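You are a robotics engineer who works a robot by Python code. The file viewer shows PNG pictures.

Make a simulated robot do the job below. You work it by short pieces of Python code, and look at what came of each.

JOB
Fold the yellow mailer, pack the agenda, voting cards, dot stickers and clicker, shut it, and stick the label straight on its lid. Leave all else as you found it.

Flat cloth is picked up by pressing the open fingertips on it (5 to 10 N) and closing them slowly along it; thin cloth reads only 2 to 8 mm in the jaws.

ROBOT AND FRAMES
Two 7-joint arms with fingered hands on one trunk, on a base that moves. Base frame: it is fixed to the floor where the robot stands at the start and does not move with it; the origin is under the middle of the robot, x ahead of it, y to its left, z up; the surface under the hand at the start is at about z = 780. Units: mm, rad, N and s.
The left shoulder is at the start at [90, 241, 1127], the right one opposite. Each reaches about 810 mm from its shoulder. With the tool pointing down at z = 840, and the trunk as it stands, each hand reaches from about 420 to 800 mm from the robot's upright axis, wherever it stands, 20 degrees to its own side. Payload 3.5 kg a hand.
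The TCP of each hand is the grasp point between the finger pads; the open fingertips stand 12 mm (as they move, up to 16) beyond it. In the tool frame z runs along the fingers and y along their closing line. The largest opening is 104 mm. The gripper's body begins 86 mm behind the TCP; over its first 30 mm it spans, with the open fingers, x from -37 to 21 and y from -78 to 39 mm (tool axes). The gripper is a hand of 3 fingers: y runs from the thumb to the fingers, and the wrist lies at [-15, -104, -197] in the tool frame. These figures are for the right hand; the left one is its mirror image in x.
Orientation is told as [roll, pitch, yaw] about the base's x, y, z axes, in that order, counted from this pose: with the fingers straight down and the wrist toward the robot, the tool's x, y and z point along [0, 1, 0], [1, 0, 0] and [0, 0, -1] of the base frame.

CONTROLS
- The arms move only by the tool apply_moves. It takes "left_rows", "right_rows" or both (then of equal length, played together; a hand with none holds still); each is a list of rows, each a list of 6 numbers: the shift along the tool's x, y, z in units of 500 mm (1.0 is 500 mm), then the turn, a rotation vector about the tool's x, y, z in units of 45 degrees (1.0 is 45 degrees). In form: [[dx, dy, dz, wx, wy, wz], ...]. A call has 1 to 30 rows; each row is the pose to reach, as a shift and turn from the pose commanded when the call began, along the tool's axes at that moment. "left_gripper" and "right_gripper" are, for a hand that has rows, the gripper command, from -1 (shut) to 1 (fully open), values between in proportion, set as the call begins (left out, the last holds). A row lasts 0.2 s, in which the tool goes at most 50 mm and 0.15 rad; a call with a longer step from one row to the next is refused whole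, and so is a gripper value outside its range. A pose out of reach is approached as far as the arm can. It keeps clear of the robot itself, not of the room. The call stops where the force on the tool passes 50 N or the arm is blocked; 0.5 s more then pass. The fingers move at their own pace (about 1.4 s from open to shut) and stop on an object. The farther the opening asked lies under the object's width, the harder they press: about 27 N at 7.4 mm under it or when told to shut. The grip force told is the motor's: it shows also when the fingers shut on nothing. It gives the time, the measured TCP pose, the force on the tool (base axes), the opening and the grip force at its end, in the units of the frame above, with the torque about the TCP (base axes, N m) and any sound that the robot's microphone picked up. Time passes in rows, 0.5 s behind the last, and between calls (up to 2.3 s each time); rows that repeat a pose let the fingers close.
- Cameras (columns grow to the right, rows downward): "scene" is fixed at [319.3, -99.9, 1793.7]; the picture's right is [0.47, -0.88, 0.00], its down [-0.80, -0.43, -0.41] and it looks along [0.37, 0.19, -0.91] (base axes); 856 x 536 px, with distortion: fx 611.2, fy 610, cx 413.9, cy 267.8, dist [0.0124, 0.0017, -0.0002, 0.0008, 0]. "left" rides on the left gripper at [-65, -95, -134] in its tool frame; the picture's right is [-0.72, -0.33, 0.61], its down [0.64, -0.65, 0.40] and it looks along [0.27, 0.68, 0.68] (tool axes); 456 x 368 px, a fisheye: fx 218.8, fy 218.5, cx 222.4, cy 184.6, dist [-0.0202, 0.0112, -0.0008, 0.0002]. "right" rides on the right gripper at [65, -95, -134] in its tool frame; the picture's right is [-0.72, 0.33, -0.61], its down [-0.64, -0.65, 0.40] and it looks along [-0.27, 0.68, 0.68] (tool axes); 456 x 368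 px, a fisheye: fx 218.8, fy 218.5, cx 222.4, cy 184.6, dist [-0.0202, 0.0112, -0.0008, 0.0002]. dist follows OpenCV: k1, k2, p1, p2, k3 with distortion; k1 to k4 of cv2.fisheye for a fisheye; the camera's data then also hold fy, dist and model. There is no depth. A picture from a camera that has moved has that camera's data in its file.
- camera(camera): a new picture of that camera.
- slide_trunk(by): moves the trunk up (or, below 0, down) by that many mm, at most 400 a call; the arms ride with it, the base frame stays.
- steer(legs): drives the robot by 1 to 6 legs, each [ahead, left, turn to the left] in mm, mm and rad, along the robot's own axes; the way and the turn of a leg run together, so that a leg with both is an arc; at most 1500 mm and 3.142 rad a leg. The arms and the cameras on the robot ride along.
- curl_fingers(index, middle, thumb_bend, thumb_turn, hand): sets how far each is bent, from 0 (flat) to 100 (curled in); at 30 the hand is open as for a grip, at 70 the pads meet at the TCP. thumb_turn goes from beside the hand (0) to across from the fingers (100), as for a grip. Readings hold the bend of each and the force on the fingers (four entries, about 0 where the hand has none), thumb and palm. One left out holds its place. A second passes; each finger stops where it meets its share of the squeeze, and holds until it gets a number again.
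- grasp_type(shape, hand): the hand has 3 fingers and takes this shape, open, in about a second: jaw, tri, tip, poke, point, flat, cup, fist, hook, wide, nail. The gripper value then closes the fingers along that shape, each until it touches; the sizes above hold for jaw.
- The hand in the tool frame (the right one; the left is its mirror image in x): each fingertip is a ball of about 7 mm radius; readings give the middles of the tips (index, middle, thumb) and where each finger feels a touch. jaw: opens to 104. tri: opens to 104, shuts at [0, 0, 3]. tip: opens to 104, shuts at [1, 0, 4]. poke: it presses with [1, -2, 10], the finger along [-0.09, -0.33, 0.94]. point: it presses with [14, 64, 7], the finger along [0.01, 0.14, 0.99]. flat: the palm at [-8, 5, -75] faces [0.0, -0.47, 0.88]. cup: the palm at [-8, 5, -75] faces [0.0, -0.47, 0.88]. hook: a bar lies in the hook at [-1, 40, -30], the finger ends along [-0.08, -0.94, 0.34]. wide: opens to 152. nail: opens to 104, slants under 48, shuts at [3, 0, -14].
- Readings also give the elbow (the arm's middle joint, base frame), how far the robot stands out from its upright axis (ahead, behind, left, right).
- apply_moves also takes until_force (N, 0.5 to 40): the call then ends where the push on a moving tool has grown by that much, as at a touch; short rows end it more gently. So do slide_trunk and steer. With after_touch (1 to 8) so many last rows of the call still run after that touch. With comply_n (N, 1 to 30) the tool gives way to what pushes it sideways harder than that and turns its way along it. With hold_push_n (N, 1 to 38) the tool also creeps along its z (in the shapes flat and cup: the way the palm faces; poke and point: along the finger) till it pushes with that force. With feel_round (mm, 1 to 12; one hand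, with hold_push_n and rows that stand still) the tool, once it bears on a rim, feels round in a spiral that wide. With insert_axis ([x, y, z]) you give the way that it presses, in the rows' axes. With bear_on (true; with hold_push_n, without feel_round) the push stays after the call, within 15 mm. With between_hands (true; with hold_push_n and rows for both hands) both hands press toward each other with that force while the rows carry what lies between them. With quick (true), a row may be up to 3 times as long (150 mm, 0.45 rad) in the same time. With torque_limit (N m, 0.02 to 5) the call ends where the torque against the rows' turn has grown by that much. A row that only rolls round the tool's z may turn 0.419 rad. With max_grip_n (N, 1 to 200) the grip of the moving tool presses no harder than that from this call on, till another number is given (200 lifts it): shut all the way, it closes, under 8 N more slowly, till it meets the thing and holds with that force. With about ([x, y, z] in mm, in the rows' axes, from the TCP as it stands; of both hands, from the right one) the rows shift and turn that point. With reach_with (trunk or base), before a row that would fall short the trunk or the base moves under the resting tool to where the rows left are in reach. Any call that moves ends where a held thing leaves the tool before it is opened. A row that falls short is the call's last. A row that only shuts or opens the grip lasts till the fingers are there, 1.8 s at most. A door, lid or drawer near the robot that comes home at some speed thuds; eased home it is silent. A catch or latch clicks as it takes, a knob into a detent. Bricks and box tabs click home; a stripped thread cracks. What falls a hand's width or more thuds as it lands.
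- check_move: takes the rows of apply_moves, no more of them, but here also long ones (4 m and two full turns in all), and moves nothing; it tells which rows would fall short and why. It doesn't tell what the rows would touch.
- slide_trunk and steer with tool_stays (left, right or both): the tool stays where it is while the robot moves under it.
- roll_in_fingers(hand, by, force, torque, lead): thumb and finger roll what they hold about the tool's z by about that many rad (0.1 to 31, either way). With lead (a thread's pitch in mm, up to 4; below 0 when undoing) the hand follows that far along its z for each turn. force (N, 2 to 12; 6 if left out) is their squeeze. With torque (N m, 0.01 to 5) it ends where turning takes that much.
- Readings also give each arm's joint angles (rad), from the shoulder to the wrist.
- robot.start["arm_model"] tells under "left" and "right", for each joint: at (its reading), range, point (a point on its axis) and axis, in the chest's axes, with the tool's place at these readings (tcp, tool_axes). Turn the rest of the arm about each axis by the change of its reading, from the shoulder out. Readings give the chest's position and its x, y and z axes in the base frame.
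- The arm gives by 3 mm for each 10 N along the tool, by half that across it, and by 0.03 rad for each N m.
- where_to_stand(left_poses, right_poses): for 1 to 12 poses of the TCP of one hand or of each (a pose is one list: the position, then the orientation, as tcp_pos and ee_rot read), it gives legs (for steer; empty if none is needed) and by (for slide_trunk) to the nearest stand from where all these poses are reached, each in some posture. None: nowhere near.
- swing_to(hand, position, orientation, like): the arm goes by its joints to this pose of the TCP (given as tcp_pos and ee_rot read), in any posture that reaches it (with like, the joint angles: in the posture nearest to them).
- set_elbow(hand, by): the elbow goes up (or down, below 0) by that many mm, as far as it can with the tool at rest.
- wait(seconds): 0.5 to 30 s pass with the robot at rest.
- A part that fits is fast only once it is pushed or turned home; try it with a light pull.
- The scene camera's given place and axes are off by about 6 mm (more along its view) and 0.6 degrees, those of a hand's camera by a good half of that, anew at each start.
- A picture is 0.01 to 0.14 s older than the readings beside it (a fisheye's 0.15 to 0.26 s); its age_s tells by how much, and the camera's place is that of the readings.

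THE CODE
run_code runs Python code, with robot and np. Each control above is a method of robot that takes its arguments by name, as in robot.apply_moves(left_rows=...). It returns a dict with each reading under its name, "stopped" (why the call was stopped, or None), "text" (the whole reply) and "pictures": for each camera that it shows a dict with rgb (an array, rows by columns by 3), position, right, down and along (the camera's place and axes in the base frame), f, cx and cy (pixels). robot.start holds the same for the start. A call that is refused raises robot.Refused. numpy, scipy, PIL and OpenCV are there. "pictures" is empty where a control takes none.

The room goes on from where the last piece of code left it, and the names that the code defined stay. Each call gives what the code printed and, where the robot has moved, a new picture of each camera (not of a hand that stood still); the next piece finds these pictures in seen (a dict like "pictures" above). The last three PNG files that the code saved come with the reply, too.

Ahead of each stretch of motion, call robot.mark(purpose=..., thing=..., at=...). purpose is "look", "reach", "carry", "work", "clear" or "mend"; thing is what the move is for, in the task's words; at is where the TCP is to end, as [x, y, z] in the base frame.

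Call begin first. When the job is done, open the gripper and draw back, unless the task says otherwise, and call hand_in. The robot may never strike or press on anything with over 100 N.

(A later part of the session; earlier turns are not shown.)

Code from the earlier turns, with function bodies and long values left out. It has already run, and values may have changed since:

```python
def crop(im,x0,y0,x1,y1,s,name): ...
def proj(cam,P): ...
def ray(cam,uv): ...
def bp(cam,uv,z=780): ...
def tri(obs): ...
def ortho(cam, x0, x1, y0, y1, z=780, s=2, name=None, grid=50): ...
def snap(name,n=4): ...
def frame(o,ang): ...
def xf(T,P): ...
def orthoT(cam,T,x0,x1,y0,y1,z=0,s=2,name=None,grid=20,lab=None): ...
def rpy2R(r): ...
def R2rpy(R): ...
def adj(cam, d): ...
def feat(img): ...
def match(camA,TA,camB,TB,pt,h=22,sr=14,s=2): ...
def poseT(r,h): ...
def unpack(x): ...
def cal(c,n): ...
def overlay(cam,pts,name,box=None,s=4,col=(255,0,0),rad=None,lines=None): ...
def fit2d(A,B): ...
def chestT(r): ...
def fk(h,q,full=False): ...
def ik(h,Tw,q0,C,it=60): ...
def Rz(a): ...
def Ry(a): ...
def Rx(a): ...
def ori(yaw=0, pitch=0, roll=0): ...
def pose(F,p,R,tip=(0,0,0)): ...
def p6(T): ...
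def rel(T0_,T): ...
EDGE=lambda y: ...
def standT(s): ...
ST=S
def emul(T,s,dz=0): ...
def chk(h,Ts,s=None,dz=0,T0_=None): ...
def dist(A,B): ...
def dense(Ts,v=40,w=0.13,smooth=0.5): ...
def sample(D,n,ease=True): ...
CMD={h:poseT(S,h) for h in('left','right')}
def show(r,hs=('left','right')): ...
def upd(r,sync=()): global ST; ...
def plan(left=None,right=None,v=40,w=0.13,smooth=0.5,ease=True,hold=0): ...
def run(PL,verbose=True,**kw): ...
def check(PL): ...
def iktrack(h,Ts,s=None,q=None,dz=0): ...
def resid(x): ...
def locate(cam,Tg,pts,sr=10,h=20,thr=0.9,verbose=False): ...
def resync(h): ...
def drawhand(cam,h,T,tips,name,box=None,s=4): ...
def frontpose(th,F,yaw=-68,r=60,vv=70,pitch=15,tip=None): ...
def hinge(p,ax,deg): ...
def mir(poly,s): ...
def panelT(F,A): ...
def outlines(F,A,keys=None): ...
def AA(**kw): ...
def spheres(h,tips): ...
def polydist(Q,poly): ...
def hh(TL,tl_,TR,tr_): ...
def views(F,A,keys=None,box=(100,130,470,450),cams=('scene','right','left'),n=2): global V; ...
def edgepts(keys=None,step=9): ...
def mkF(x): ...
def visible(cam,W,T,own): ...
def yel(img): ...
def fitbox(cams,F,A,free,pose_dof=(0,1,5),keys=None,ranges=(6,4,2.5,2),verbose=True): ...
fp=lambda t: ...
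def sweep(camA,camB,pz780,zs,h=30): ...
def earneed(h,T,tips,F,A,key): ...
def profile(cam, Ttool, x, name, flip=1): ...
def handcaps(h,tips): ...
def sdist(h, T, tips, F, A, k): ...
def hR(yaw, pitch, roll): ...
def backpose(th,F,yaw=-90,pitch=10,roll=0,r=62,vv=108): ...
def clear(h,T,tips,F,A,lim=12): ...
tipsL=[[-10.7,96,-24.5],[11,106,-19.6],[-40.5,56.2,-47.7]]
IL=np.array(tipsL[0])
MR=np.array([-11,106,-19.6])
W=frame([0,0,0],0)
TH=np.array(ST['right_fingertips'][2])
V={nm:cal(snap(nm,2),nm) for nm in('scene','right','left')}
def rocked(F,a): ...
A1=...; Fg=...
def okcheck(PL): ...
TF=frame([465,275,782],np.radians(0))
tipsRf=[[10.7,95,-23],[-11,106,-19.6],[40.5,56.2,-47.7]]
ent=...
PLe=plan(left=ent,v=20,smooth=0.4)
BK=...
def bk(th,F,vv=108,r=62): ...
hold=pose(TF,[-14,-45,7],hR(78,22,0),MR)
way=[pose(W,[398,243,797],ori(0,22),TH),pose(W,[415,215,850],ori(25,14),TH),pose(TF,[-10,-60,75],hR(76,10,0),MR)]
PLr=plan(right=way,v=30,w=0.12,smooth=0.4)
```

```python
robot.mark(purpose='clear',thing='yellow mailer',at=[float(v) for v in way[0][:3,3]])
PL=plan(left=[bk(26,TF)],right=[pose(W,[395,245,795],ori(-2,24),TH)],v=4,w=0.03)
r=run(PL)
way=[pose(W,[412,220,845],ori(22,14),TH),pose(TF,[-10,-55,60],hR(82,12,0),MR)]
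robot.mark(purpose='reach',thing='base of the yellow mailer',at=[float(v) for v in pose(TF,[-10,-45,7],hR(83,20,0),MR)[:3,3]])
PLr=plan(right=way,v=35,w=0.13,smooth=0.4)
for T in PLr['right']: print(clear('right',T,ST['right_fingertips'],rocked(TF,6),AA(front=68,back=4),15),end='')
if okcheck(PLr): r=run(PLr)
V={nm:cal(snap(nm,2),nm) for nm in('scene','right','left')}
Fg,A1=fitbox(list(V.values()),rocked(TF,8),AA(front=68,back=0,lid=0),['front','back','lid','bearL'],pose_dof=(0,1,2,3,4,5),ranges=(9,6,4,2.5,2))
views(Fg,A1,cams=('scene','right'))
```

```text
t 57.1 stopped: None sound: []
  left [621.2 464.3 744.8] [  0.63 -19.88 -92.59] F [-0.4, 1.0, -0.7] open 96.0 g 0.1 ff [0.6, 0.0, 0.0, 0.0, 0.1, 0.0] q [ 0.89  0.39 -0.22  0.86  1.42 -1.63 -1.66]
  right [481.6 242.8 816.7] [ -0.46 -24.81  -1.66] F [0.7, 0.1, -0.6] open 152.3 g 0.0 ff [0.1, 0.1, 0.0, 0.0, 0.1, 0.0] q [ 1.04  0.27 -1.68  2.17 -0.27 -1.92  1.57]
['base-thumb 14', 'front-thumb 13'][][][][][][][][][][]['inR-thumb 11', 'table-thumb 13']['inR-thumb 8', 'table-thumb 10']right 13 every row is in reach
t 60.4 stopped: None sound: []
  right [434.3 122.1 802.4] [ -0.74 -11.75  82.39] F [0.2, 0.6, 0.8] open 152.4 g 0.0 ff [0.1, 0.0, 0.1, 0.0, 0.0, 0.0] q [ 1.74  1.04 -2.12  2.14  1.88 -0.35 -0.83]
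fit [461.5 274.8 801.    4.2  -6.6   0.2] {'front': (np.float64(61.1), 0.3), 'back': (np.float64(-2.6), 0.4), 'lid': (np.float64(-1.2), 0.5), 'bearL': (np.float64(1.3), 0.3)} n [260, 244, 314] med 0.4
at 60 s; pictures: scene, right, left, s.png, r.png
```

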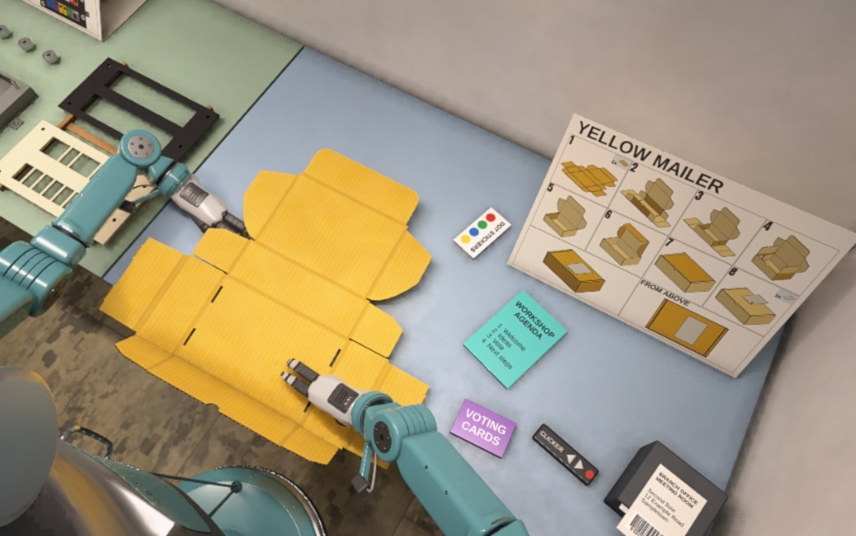

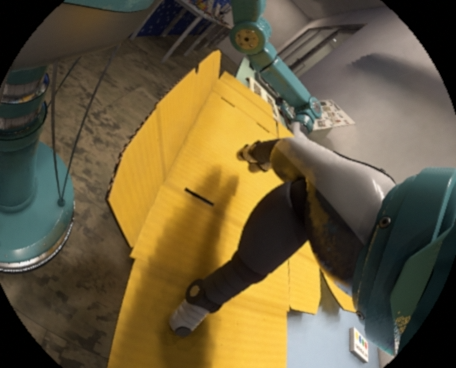

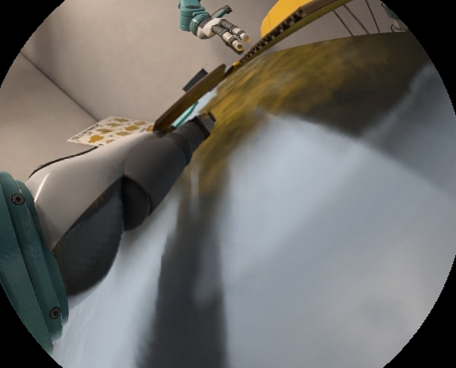

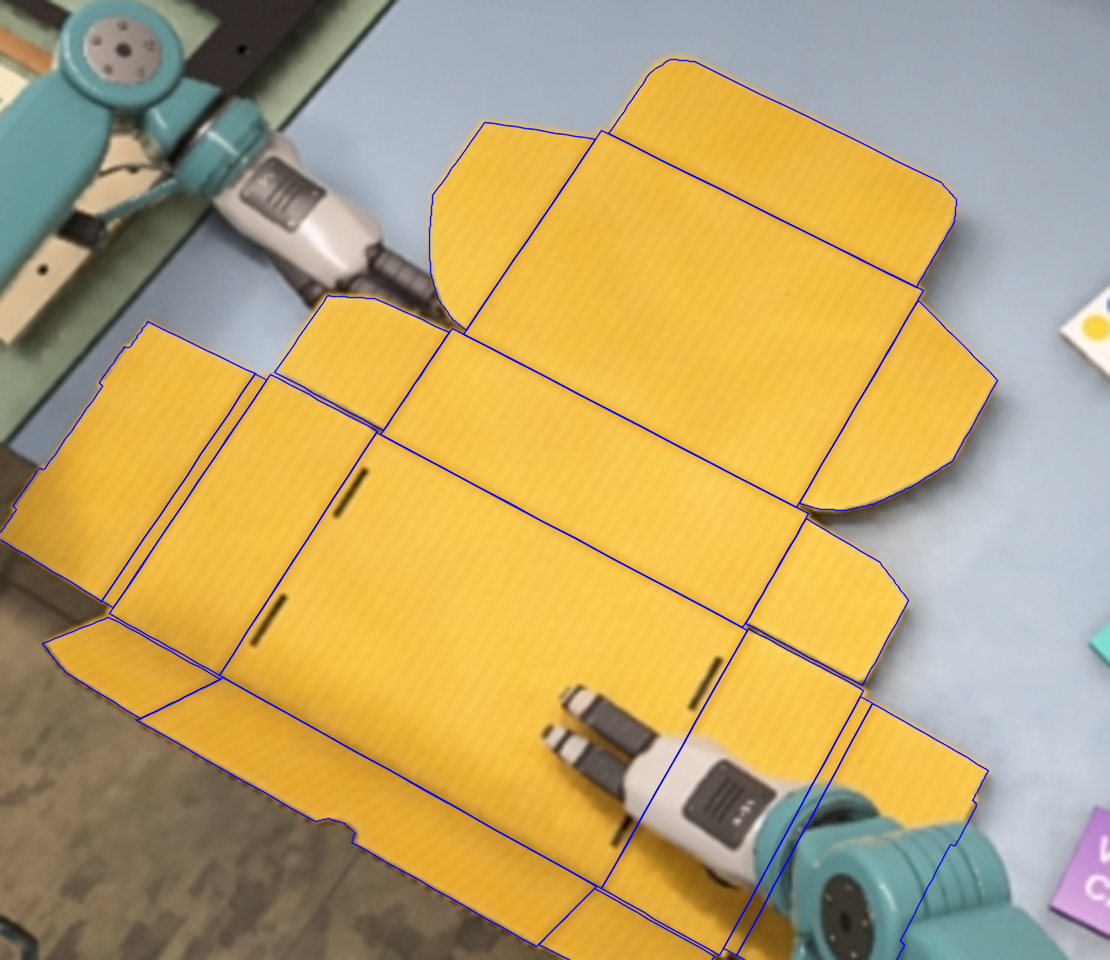

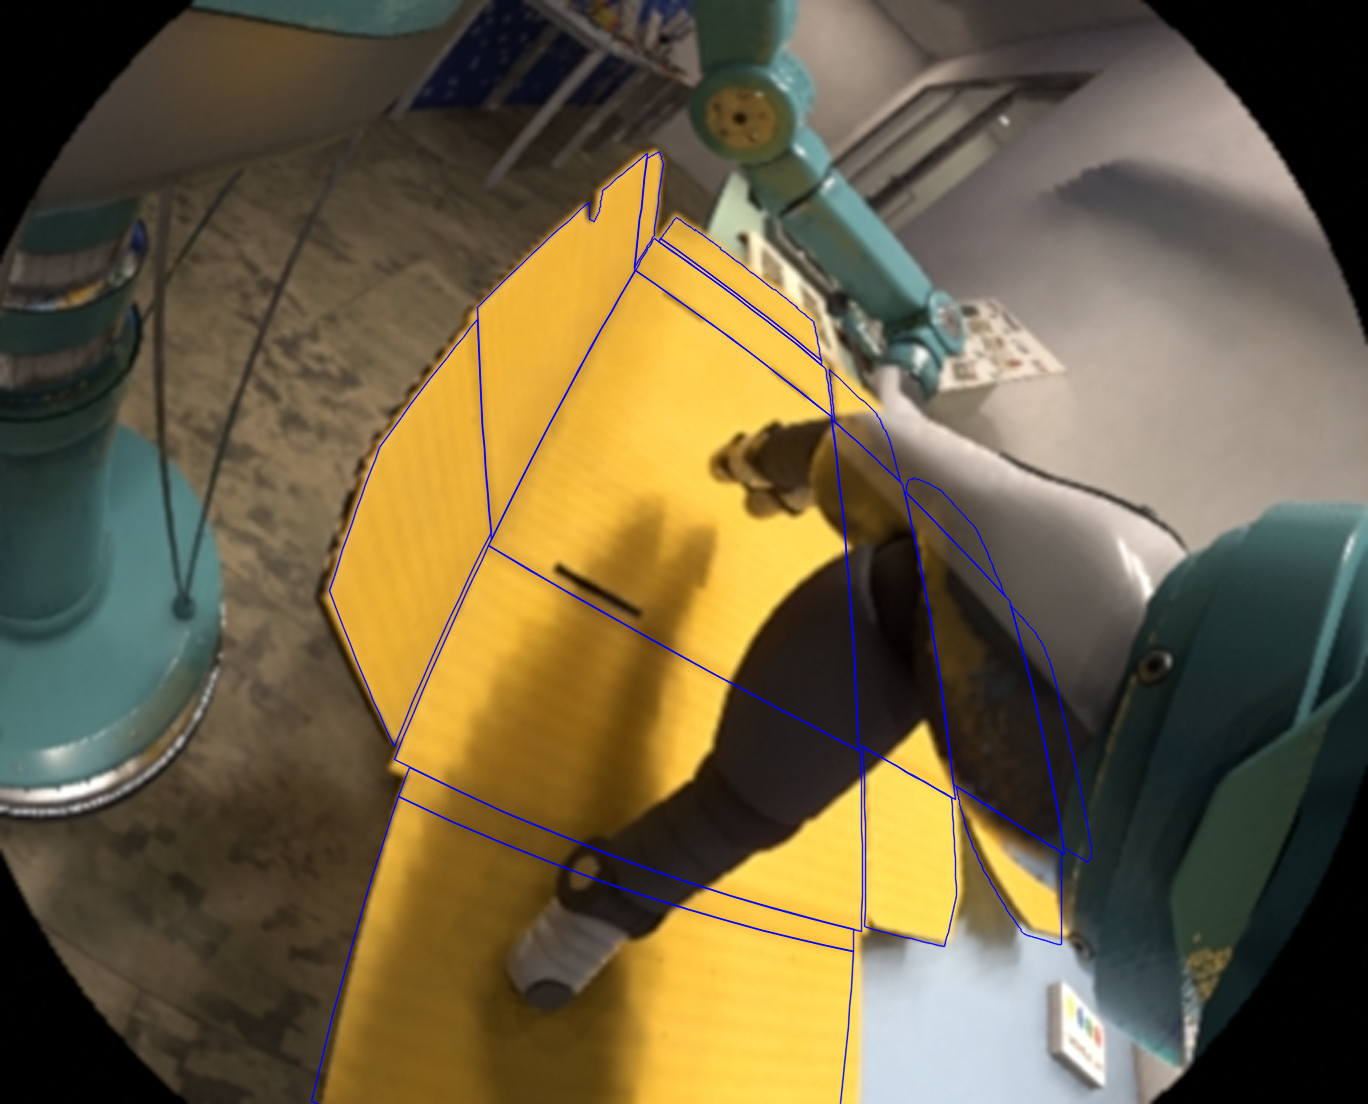

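```python
T=CMD['right'].copy();T[:3,3]+=[16,0,16]
r=run(plan(right=[T],v=20,ease=False))
r=upd(robot.grasp_type(shape='flat',hand='right'));print(r['right_fingertips'],r['right_bend'])
tipsRf=r['right_fingertips'];MR=np.array(tipsRf[1])
TF=frame([464,275,782],0)
def hRr(yaw,pitch,roll): return hR(yaw,pitch,-roll)  # right hand: roll>0 lowers the thumb
for ro in(0,-8):
    hold=pose(TF,[-8,-45,7],hRr(84,19,ro),MR);print(xf(np.linalg.inv(TF)@hold,tipsRf))
    print([(th,[s for s in clear('right',hold,tipsRf,TF,AA(back=th,front=62),12)]) for th in(140,150)])
```

```text
t 61.2 stopped: None sound: []
  right [448.6 123.3 817.2] [ -0.57 -11.57  82.33] F [-0.3, -0.9, 0.0] open 152.4 g 0.0 ff [0.1, 0.0, 0.0, 0.1, 0.0, 0.0] q [ 1.76  1.03 -2.06  2.12  1.94 -0.4  -0.84]
[[11.7, 95.9, -24.0], [-10.9, 105.7, -19.7], [52.6, 49.4, -44.6]] [1.0, 1.0, 33.0, 21.0]
[[-31.59 -53.25   7.88]
 [ -8.   -45.     7.  ]
 [-77.56 -99.37  12.21]]
[(140, ['base-middle -0', 'front-thumb -0', 'fearR-thumb 8', 'outR-thumb 9', 'table-middle 1']), (150, ['base-middle -0', 'front-thumb -0', 'lid-middle1 7', 'fearR-thumb 8', 'outR-thumb 9', 'wingR-palm -5', 'table-middle 1'])]
[[-31.7  -52.02  10.81]
 [ -8.   -45.     7.  ]
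 [-79.15 -95.75  20.55]]
[(140, ['base-middle -0', 'front-thumb 2', 'fearR-thumb 10', 'table-middle 1']), (150, ['base-middle -0', 'front-thumb 2', 'lid-middle1 7', 'fearR-thumb 10', 'wingR-palm -4', 'table-middle 1'])]
at 62 s; pictures: scene, right
```

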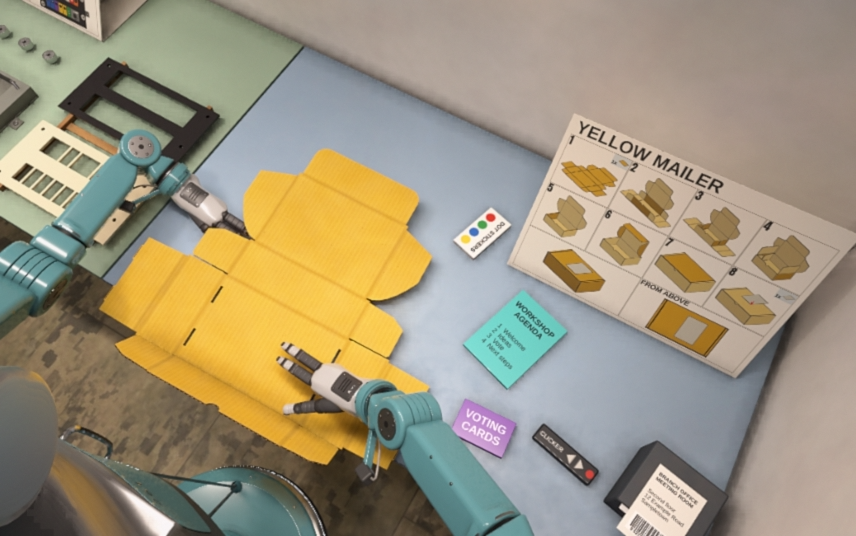

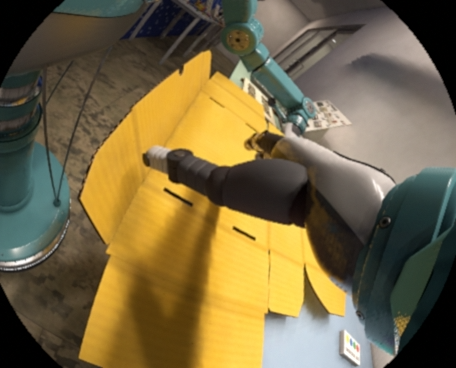

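```python
hold=pose(TF,[0,-40,7],hRr(85,18,-11),MR)
up=pose(TF,[0,-42,30],hRr(85,17,-10),MR)
PL=plan(right=[up,hold],v=10,w=0.05,smooth=0.3)
robot.mark(purpose='work',thing='base of the yellow mailer',at=[float(v) for v in hold[:3,3]])
if okcheck(PL):
    r=run(PL);print(r.get('right_touch'),r['right_fingertips']);show(r,['left'])
    r=run({'right':[CMD['right']]*6},hold_push_n=14,bear_on=True);print(r.get('right_touch'),r['right_fingertips']);show(r,['left']);print(r.get('left_touch'))
V={nm:cal(snap(nm,2),nm) for nm in('scene','right','left')}
Fg,A1=fitbox(list(V.values()),TF,AA(front=62,back=26,lid=-3),['front','back','lid','bearL','wingL'],pose_dof=(0,1,2,3,4,5),ranges=(9,6,4,2.5,2))
views(Fg,A1,cams=('scene','right'))
```

```text
right 10 every row is in reach
t 64.6 stopped: None sound: []
  right [430.4 144.8 743.2] [  9.68 -17.99  77.69] F [-0.6, -2.6, 5.2] open 96.2 g 0.0 ff [0.0, 4.5, 0.0, 0.1, 0.0, 0.0] q [ 1.32  0.96 -1.83  1.88  2.27 -0.42 -1.25]
[None, [-11.0, 107.4, -18.9], None] [[11.5, 95.5, -24.5], [-9.7, 109.9, -23.5], [39.6, 56.8, -47.3]]
t 64.6 stopped: None sound: []
  left [621.1 464.5 744.4] [  0.92 -19.65 -92.76] F [0.9, 0.3, -2.1] open 0.0 g 0.0 ff [1.1, 0.9, 0.0, 0.1, 0.0, 0.0] q [ 0.89  0.39 -0.22  0.87  1.42 -1.62 -1.66]
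t 66.3 stopped: None sound: []
  right [430.2 143.6 737. ] [  9.34 -19.25  77.86] F [0.6, 0.6, 11.7] open 96.2 g 0.0 ff [0.0, 11.3, 0.0, 0.0, 0.0, 0.0] q [ 1.26  0.96 -1.79  1.86  2.3  -0.43 -1.31]
[None, [-11.8, 107.8, -19.7], None] [[11.5, 95.5, -24.5], [-10.6, 110.4, -24.3], [39.6, 56.8, -47.3]]
t 66.3 stopped: None sound: []
  left [621.1 465.2 744.7] [  1.03 -19.54 -92.65] F [0.5, 0.0, -3.5] open 0.0 g 0.0 ff [1.2, 1.9, 0.0, 0.0, 0.1, 0.0] q [ 0.89  0.39 -0.22  0.87  1.42 -1.62 -1.66]
[[-13.5, 50.1, -71.0], [11.6, 74.6, -57.1], None]
fit [463.1 275.7 788.3   1.   -7.3  -0.3] {'front': (np.float64(61.3), 0.3), 'back': (np.float64(17.9), 0.4), 'lid': (np.float64(-14.0), 0.4), 'bearL': (np.float64(3.7), 0.5), 'wingL': (np.float64(-9.5), 1.1)} n [249, 237, 359] med 0.85
at 66 s; pictures: scene, right, s.png, r.png
```

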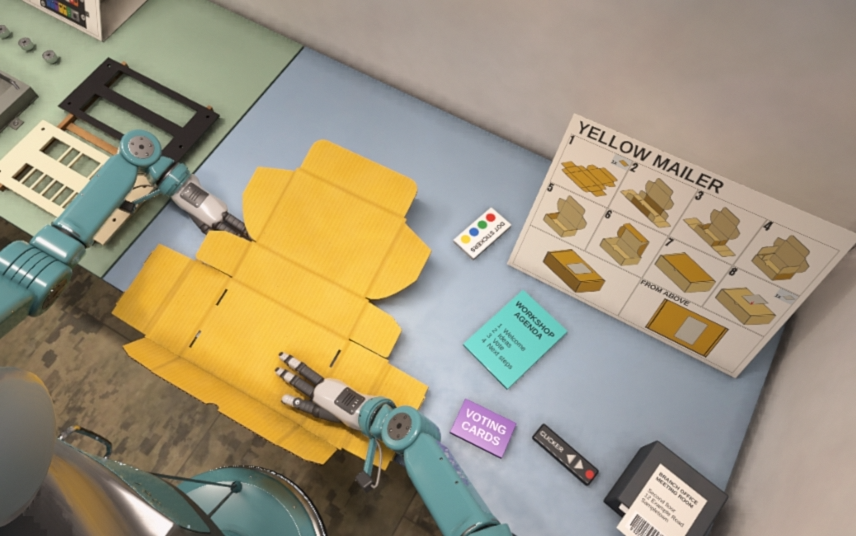

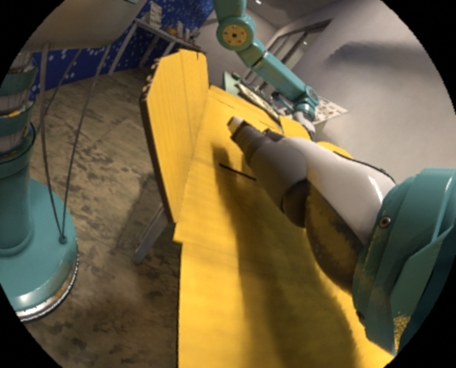

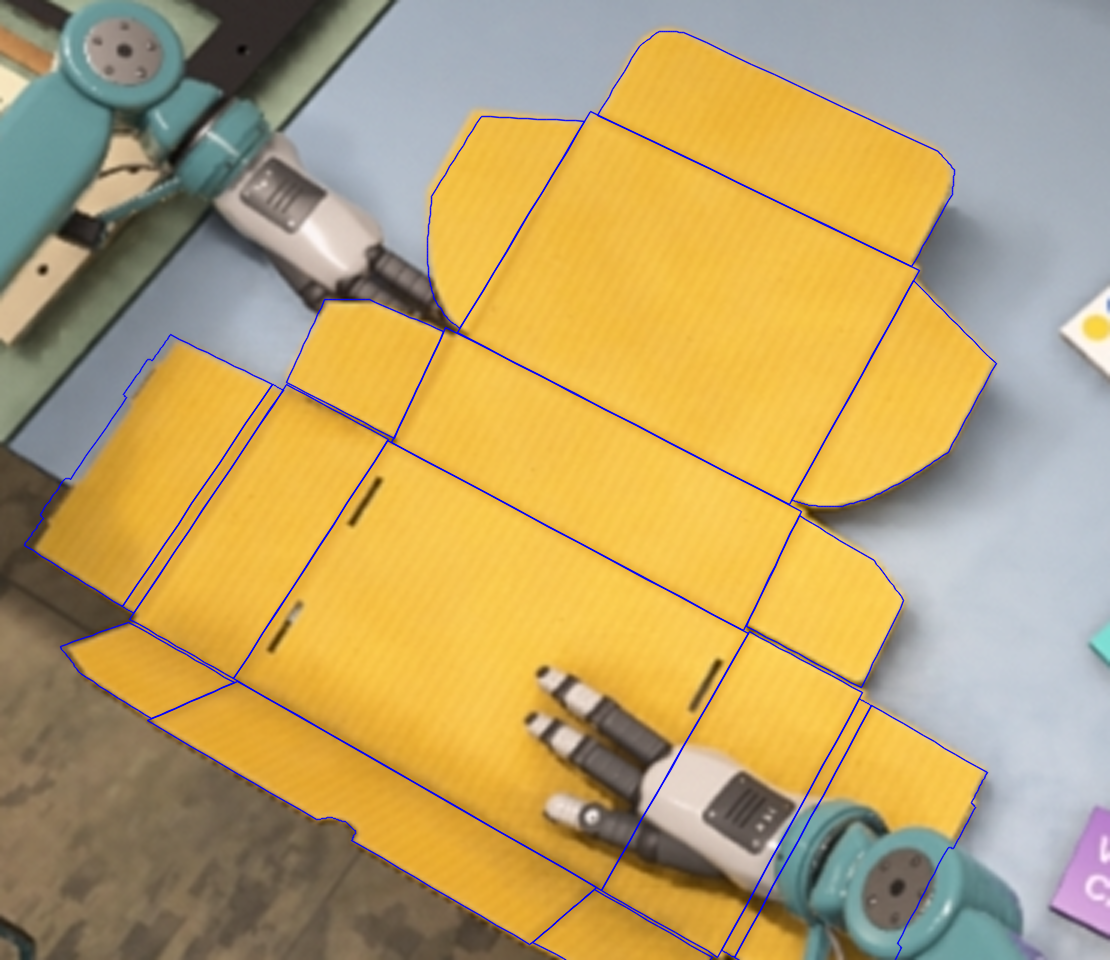

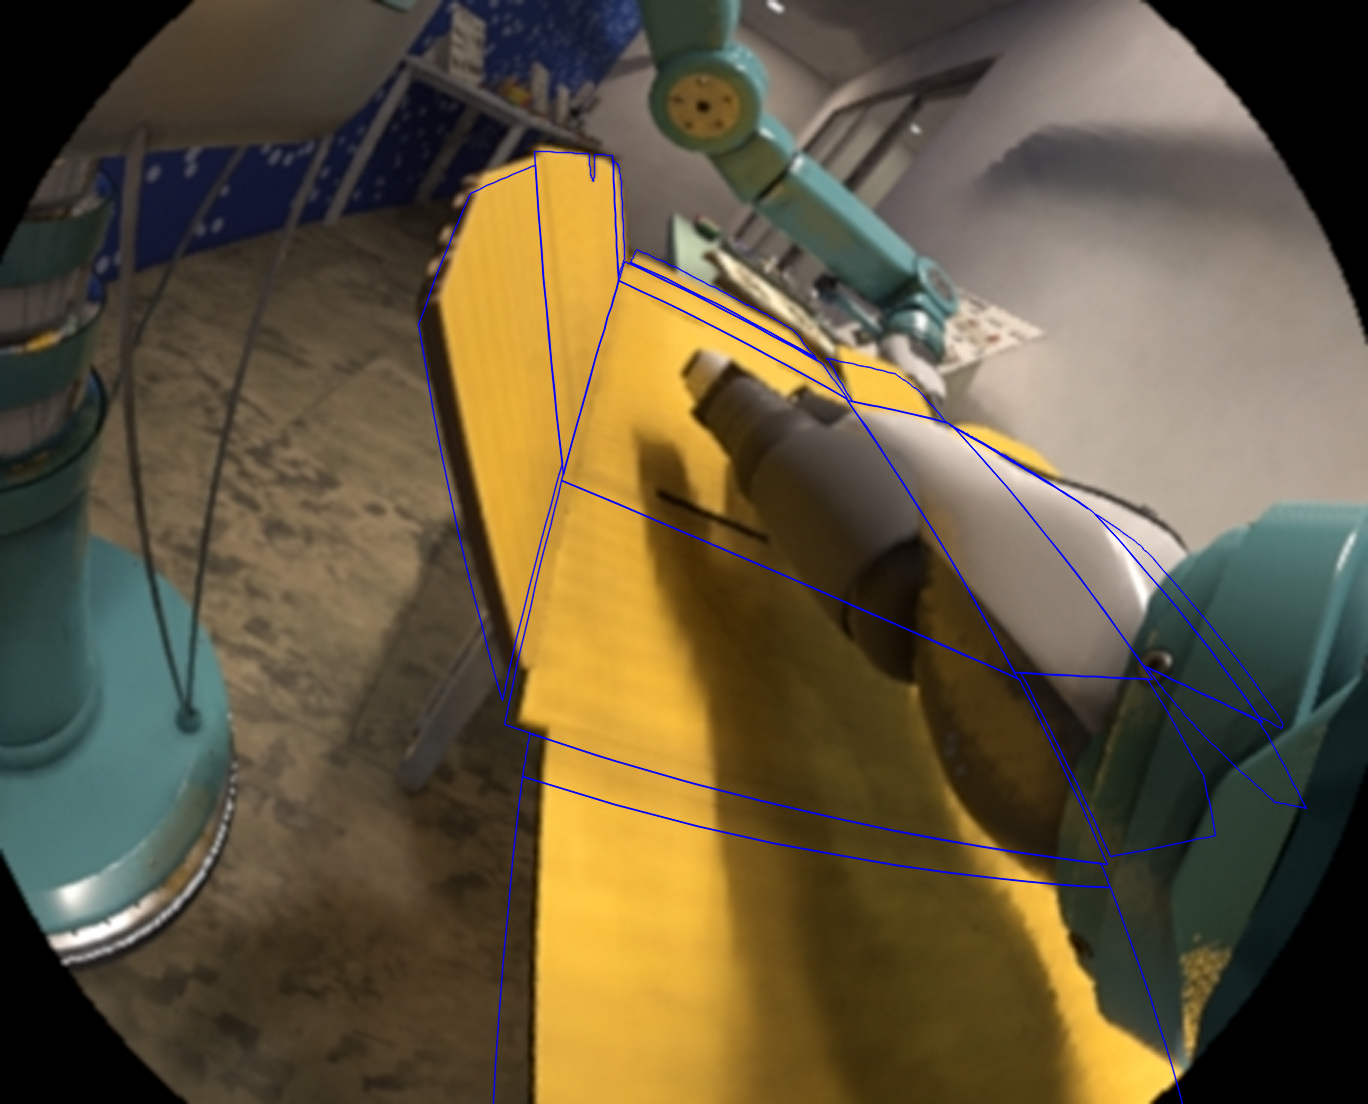

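```python
def resync(h,c=0.55):
    T=poseT(ST,h).copy();T[:3,3]-=np.array(ST[h+'_contact_force'])*c;CMD[h]=T
r=run({'right':[CMD['right']]*6},hold_push_n=21,bear_on=True);print(r.get('right_touch'),r['right_fingertips']);show(r,['left']);print(r.get('left_touch'))
print(xf(np.linalg.inv(TF)@poseT(r,'right'),r['right_fingertips']))
print(clear('right',poseT(r,'right'),r['right_fingertips'],TF,AA(front=61),15))
V={nm:cal(snap(nm,2),nm) for nm in('scene','right','left')}
Fg,A1=fitbox(list(V.values()),TF,AA(front=61,back=30,lid=-8),['front','back','lid','bearL','wingL'],pose_dof=(0,1,2,3,4,5),ranges=(9,6,4,2.5,2))
views(Fg,A1,cams=('scene','left'))
```

```text
t 68.1 stopped: None sound: []
  right [430.  145.8 733.7] [  9.17 -20.45  77.75] F [2.7, 4.0, 20.8] open 0.0 g 0.1 ff [0.8, 18.9, 0.1, 0.1, 0.0, 0.0] q [ 1.21  0.96 -1.74  1.85  2.33 -0.44 -1.37]
[[9.3, 93.6, -18.8], [-12.5, 108.4, -20.6], None] [[12.4, 95.5, -24.0], [-10.5, 108.7, -24.4], [39.6, 56.8, -47.3]]
t 68.1 stopped: None sound: []
  left [620.7 465.9 743.6] [  0.97 -19.77 -92.59] F [0.9, 1.3, -4.7] open 96.2 g 0.1 ff [3.2, 2.0, 0.0, 0.1, 0.0, 0.0] q [ 0.89  0.39 -0.22  0.86  1.42 -1.62 -1.66]
[[-14.0, 75.4, -64.4], [8.3, 79.7, -63.1], None]
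[[-25.14 -48.74   9.12]
 [ -0.12 -40.35  10.69]
 [-57.48 -88.6   21.21]]
['base-index 2', 'outR-thumb1 11', 'table-index 3']
fit [464.4 274.9 786.7   0.1  -5.1  -0.4] {'front': (np.float64(60.0), 0.3), 'back': (np.float64(24.4), 0.4), 'lid': (np.float64(-13.5), 0.5), 'bearL': (np.float64(4.8), 0.4), 'wingL': (np.float64(1.5), 1.0)} n [271, 280, 351] med 0.85
at 69 s; pictures: scene, right, left, s.png, l.png
```

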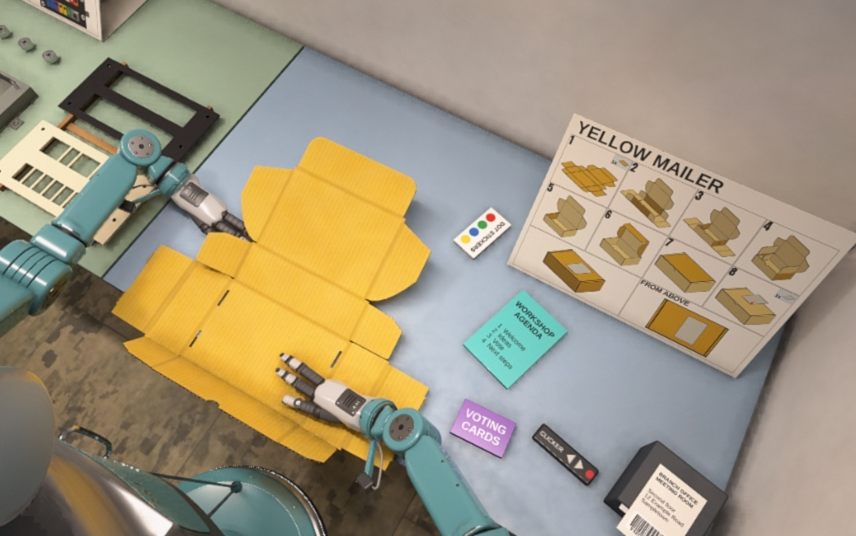

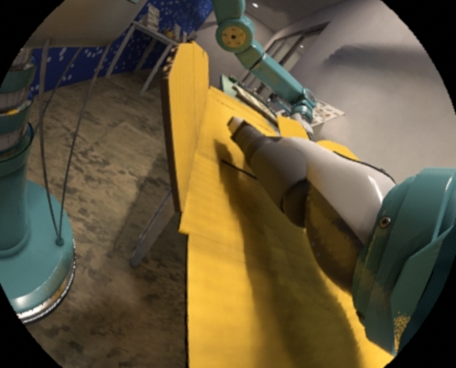

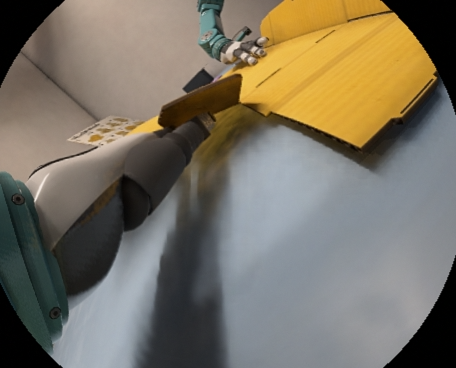

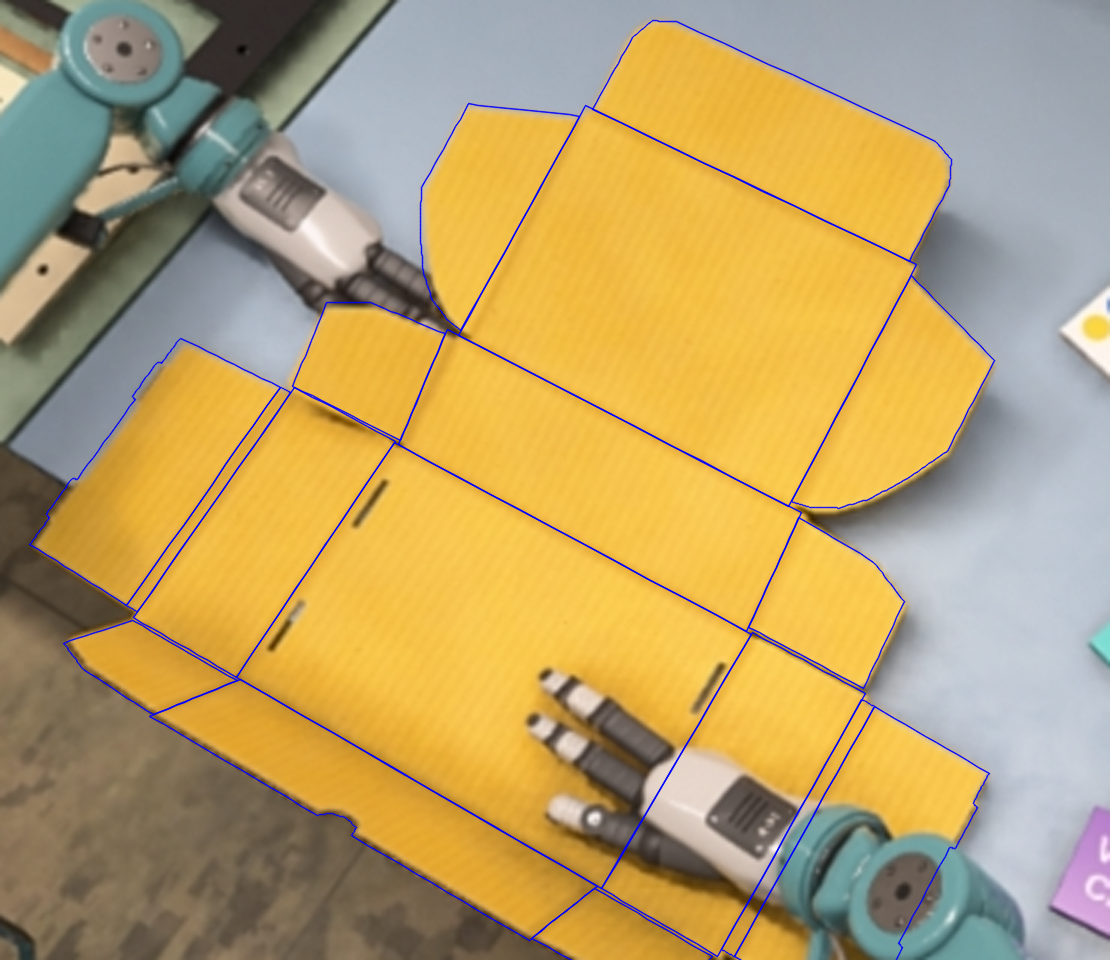

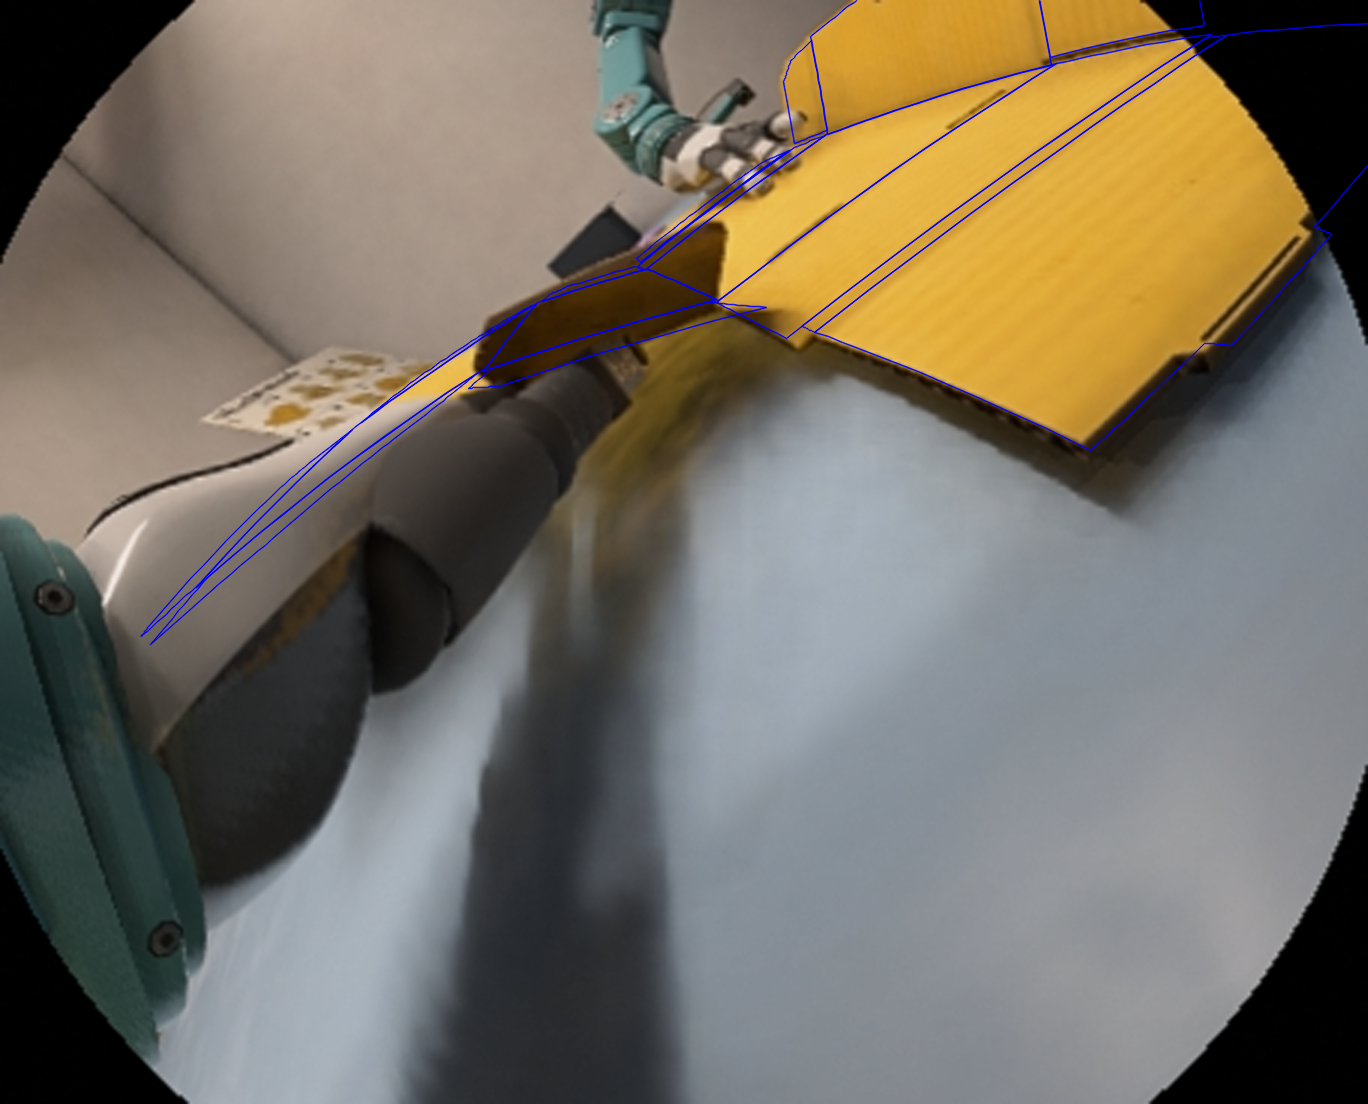

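```python
print(ST['left_fingertips'])
r=run({'right':[CMD['right']]*4},hold_push_n=26,bear_on=True);print(r.get('right_touch'),r['right_fingertips']);show(r,['left']);print(r.get('left_touch'),r['left_fingertips'])
TF=frame([465,275,782],np.radians(-0.3))
arc=[bk(t,TF) for t in range(30,62,5)]
robot.mark(purpose='work',thing='back wall of the yellow mailer',at=[float(v) for v in arc[-1][:3,3]])
PL=plan(left=arc,v=7,w=0.06,smooth=0.3,hold=1)
if okcheck(PL): r=run(PL)
print(r.get('left_touch'),r['left_fingertips']);show(r,['right'])
V={nm:cal(snap(nm,2),nm) for nm in('scene','right','left')}
views(TF,AA(front=60,back=60,bearL=20))
```

```text
[[-13.6, 97.0, -27.5], [11.1, 106.2, -21.4], [-39.8, 57.7, -47.1]]
t 70.2 stopped: None sound: []
  right [430.3 144.9 730. ] [  9.28 -20.74  77.52] F [3.3, 3.7, 20.3] open 96.2 g 0.1 ff [0.0, 20.8, 0.0, 0.0, 0.0, 0.0] q [ 1.19  0.96 -1.73  1.84  2.33 -0.44 -1.38]
[None, [-11.4, 107.0, -19.5], None] [[12.2, 98.8, -28.7], [-11.5, 107.9, -21.6], [39.6, 56.8, -47.3]]
t 70.2 stopped: None sound: []
  left [620.6 465.8 743.5] [  1.03 -19.54 -92.7 ] F [0.2, 2.1, -6.0] open 96.2 g 0.0 ff [3.0, 2.2, 0.0, 0.1, 0.0, 0.1] q [ 0.89  0.39 -0.22  0.86  1.42 -1.62 -1.66]
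[[-15.2, 88.7, -40.9], [7.0, 77.2, -60.3], None] [[-11.9, 94.7, -22.8], [10.3, 107.2, -20.8], [-39.8, 57.7, -47.1]]
left 13 every row is in reach
t 73.5 stopped: None sound: []
  left [650.6 450.4 797. ] [  29.62  -10.71 -120.09] F [2.3, 2.5, -5.1] open 0.0 g 0.1 ff [5.2, 0.0, 0.1, 0.0, 0.0, 0.0] q [ 0.91  0.41 -0.23  1.06  1.43 -1.65 -2.07]
[[-13.4, 86.9, -46.8], None, None] [[-12.5, 97.5, -27.5], [11.0, 101.1, -12.6], [-39.9, 56.3, -47.3]]
t 73.5 stopped: None sound: []
  right [428.9 143.6 728.6] [  9.   -21.43  77.75] F [2.2, 2.6, 24.3] open 0.0 g 0.1 ff [0.7, 24.0, 0.0, 0.0, 0.1, 0.1] q [ 1.16  0.96 -1.7   1.83  2.35 -0.45 -1.42]
at 74 s; pictures: scene, right, left, s.png, r.png, l.png
```

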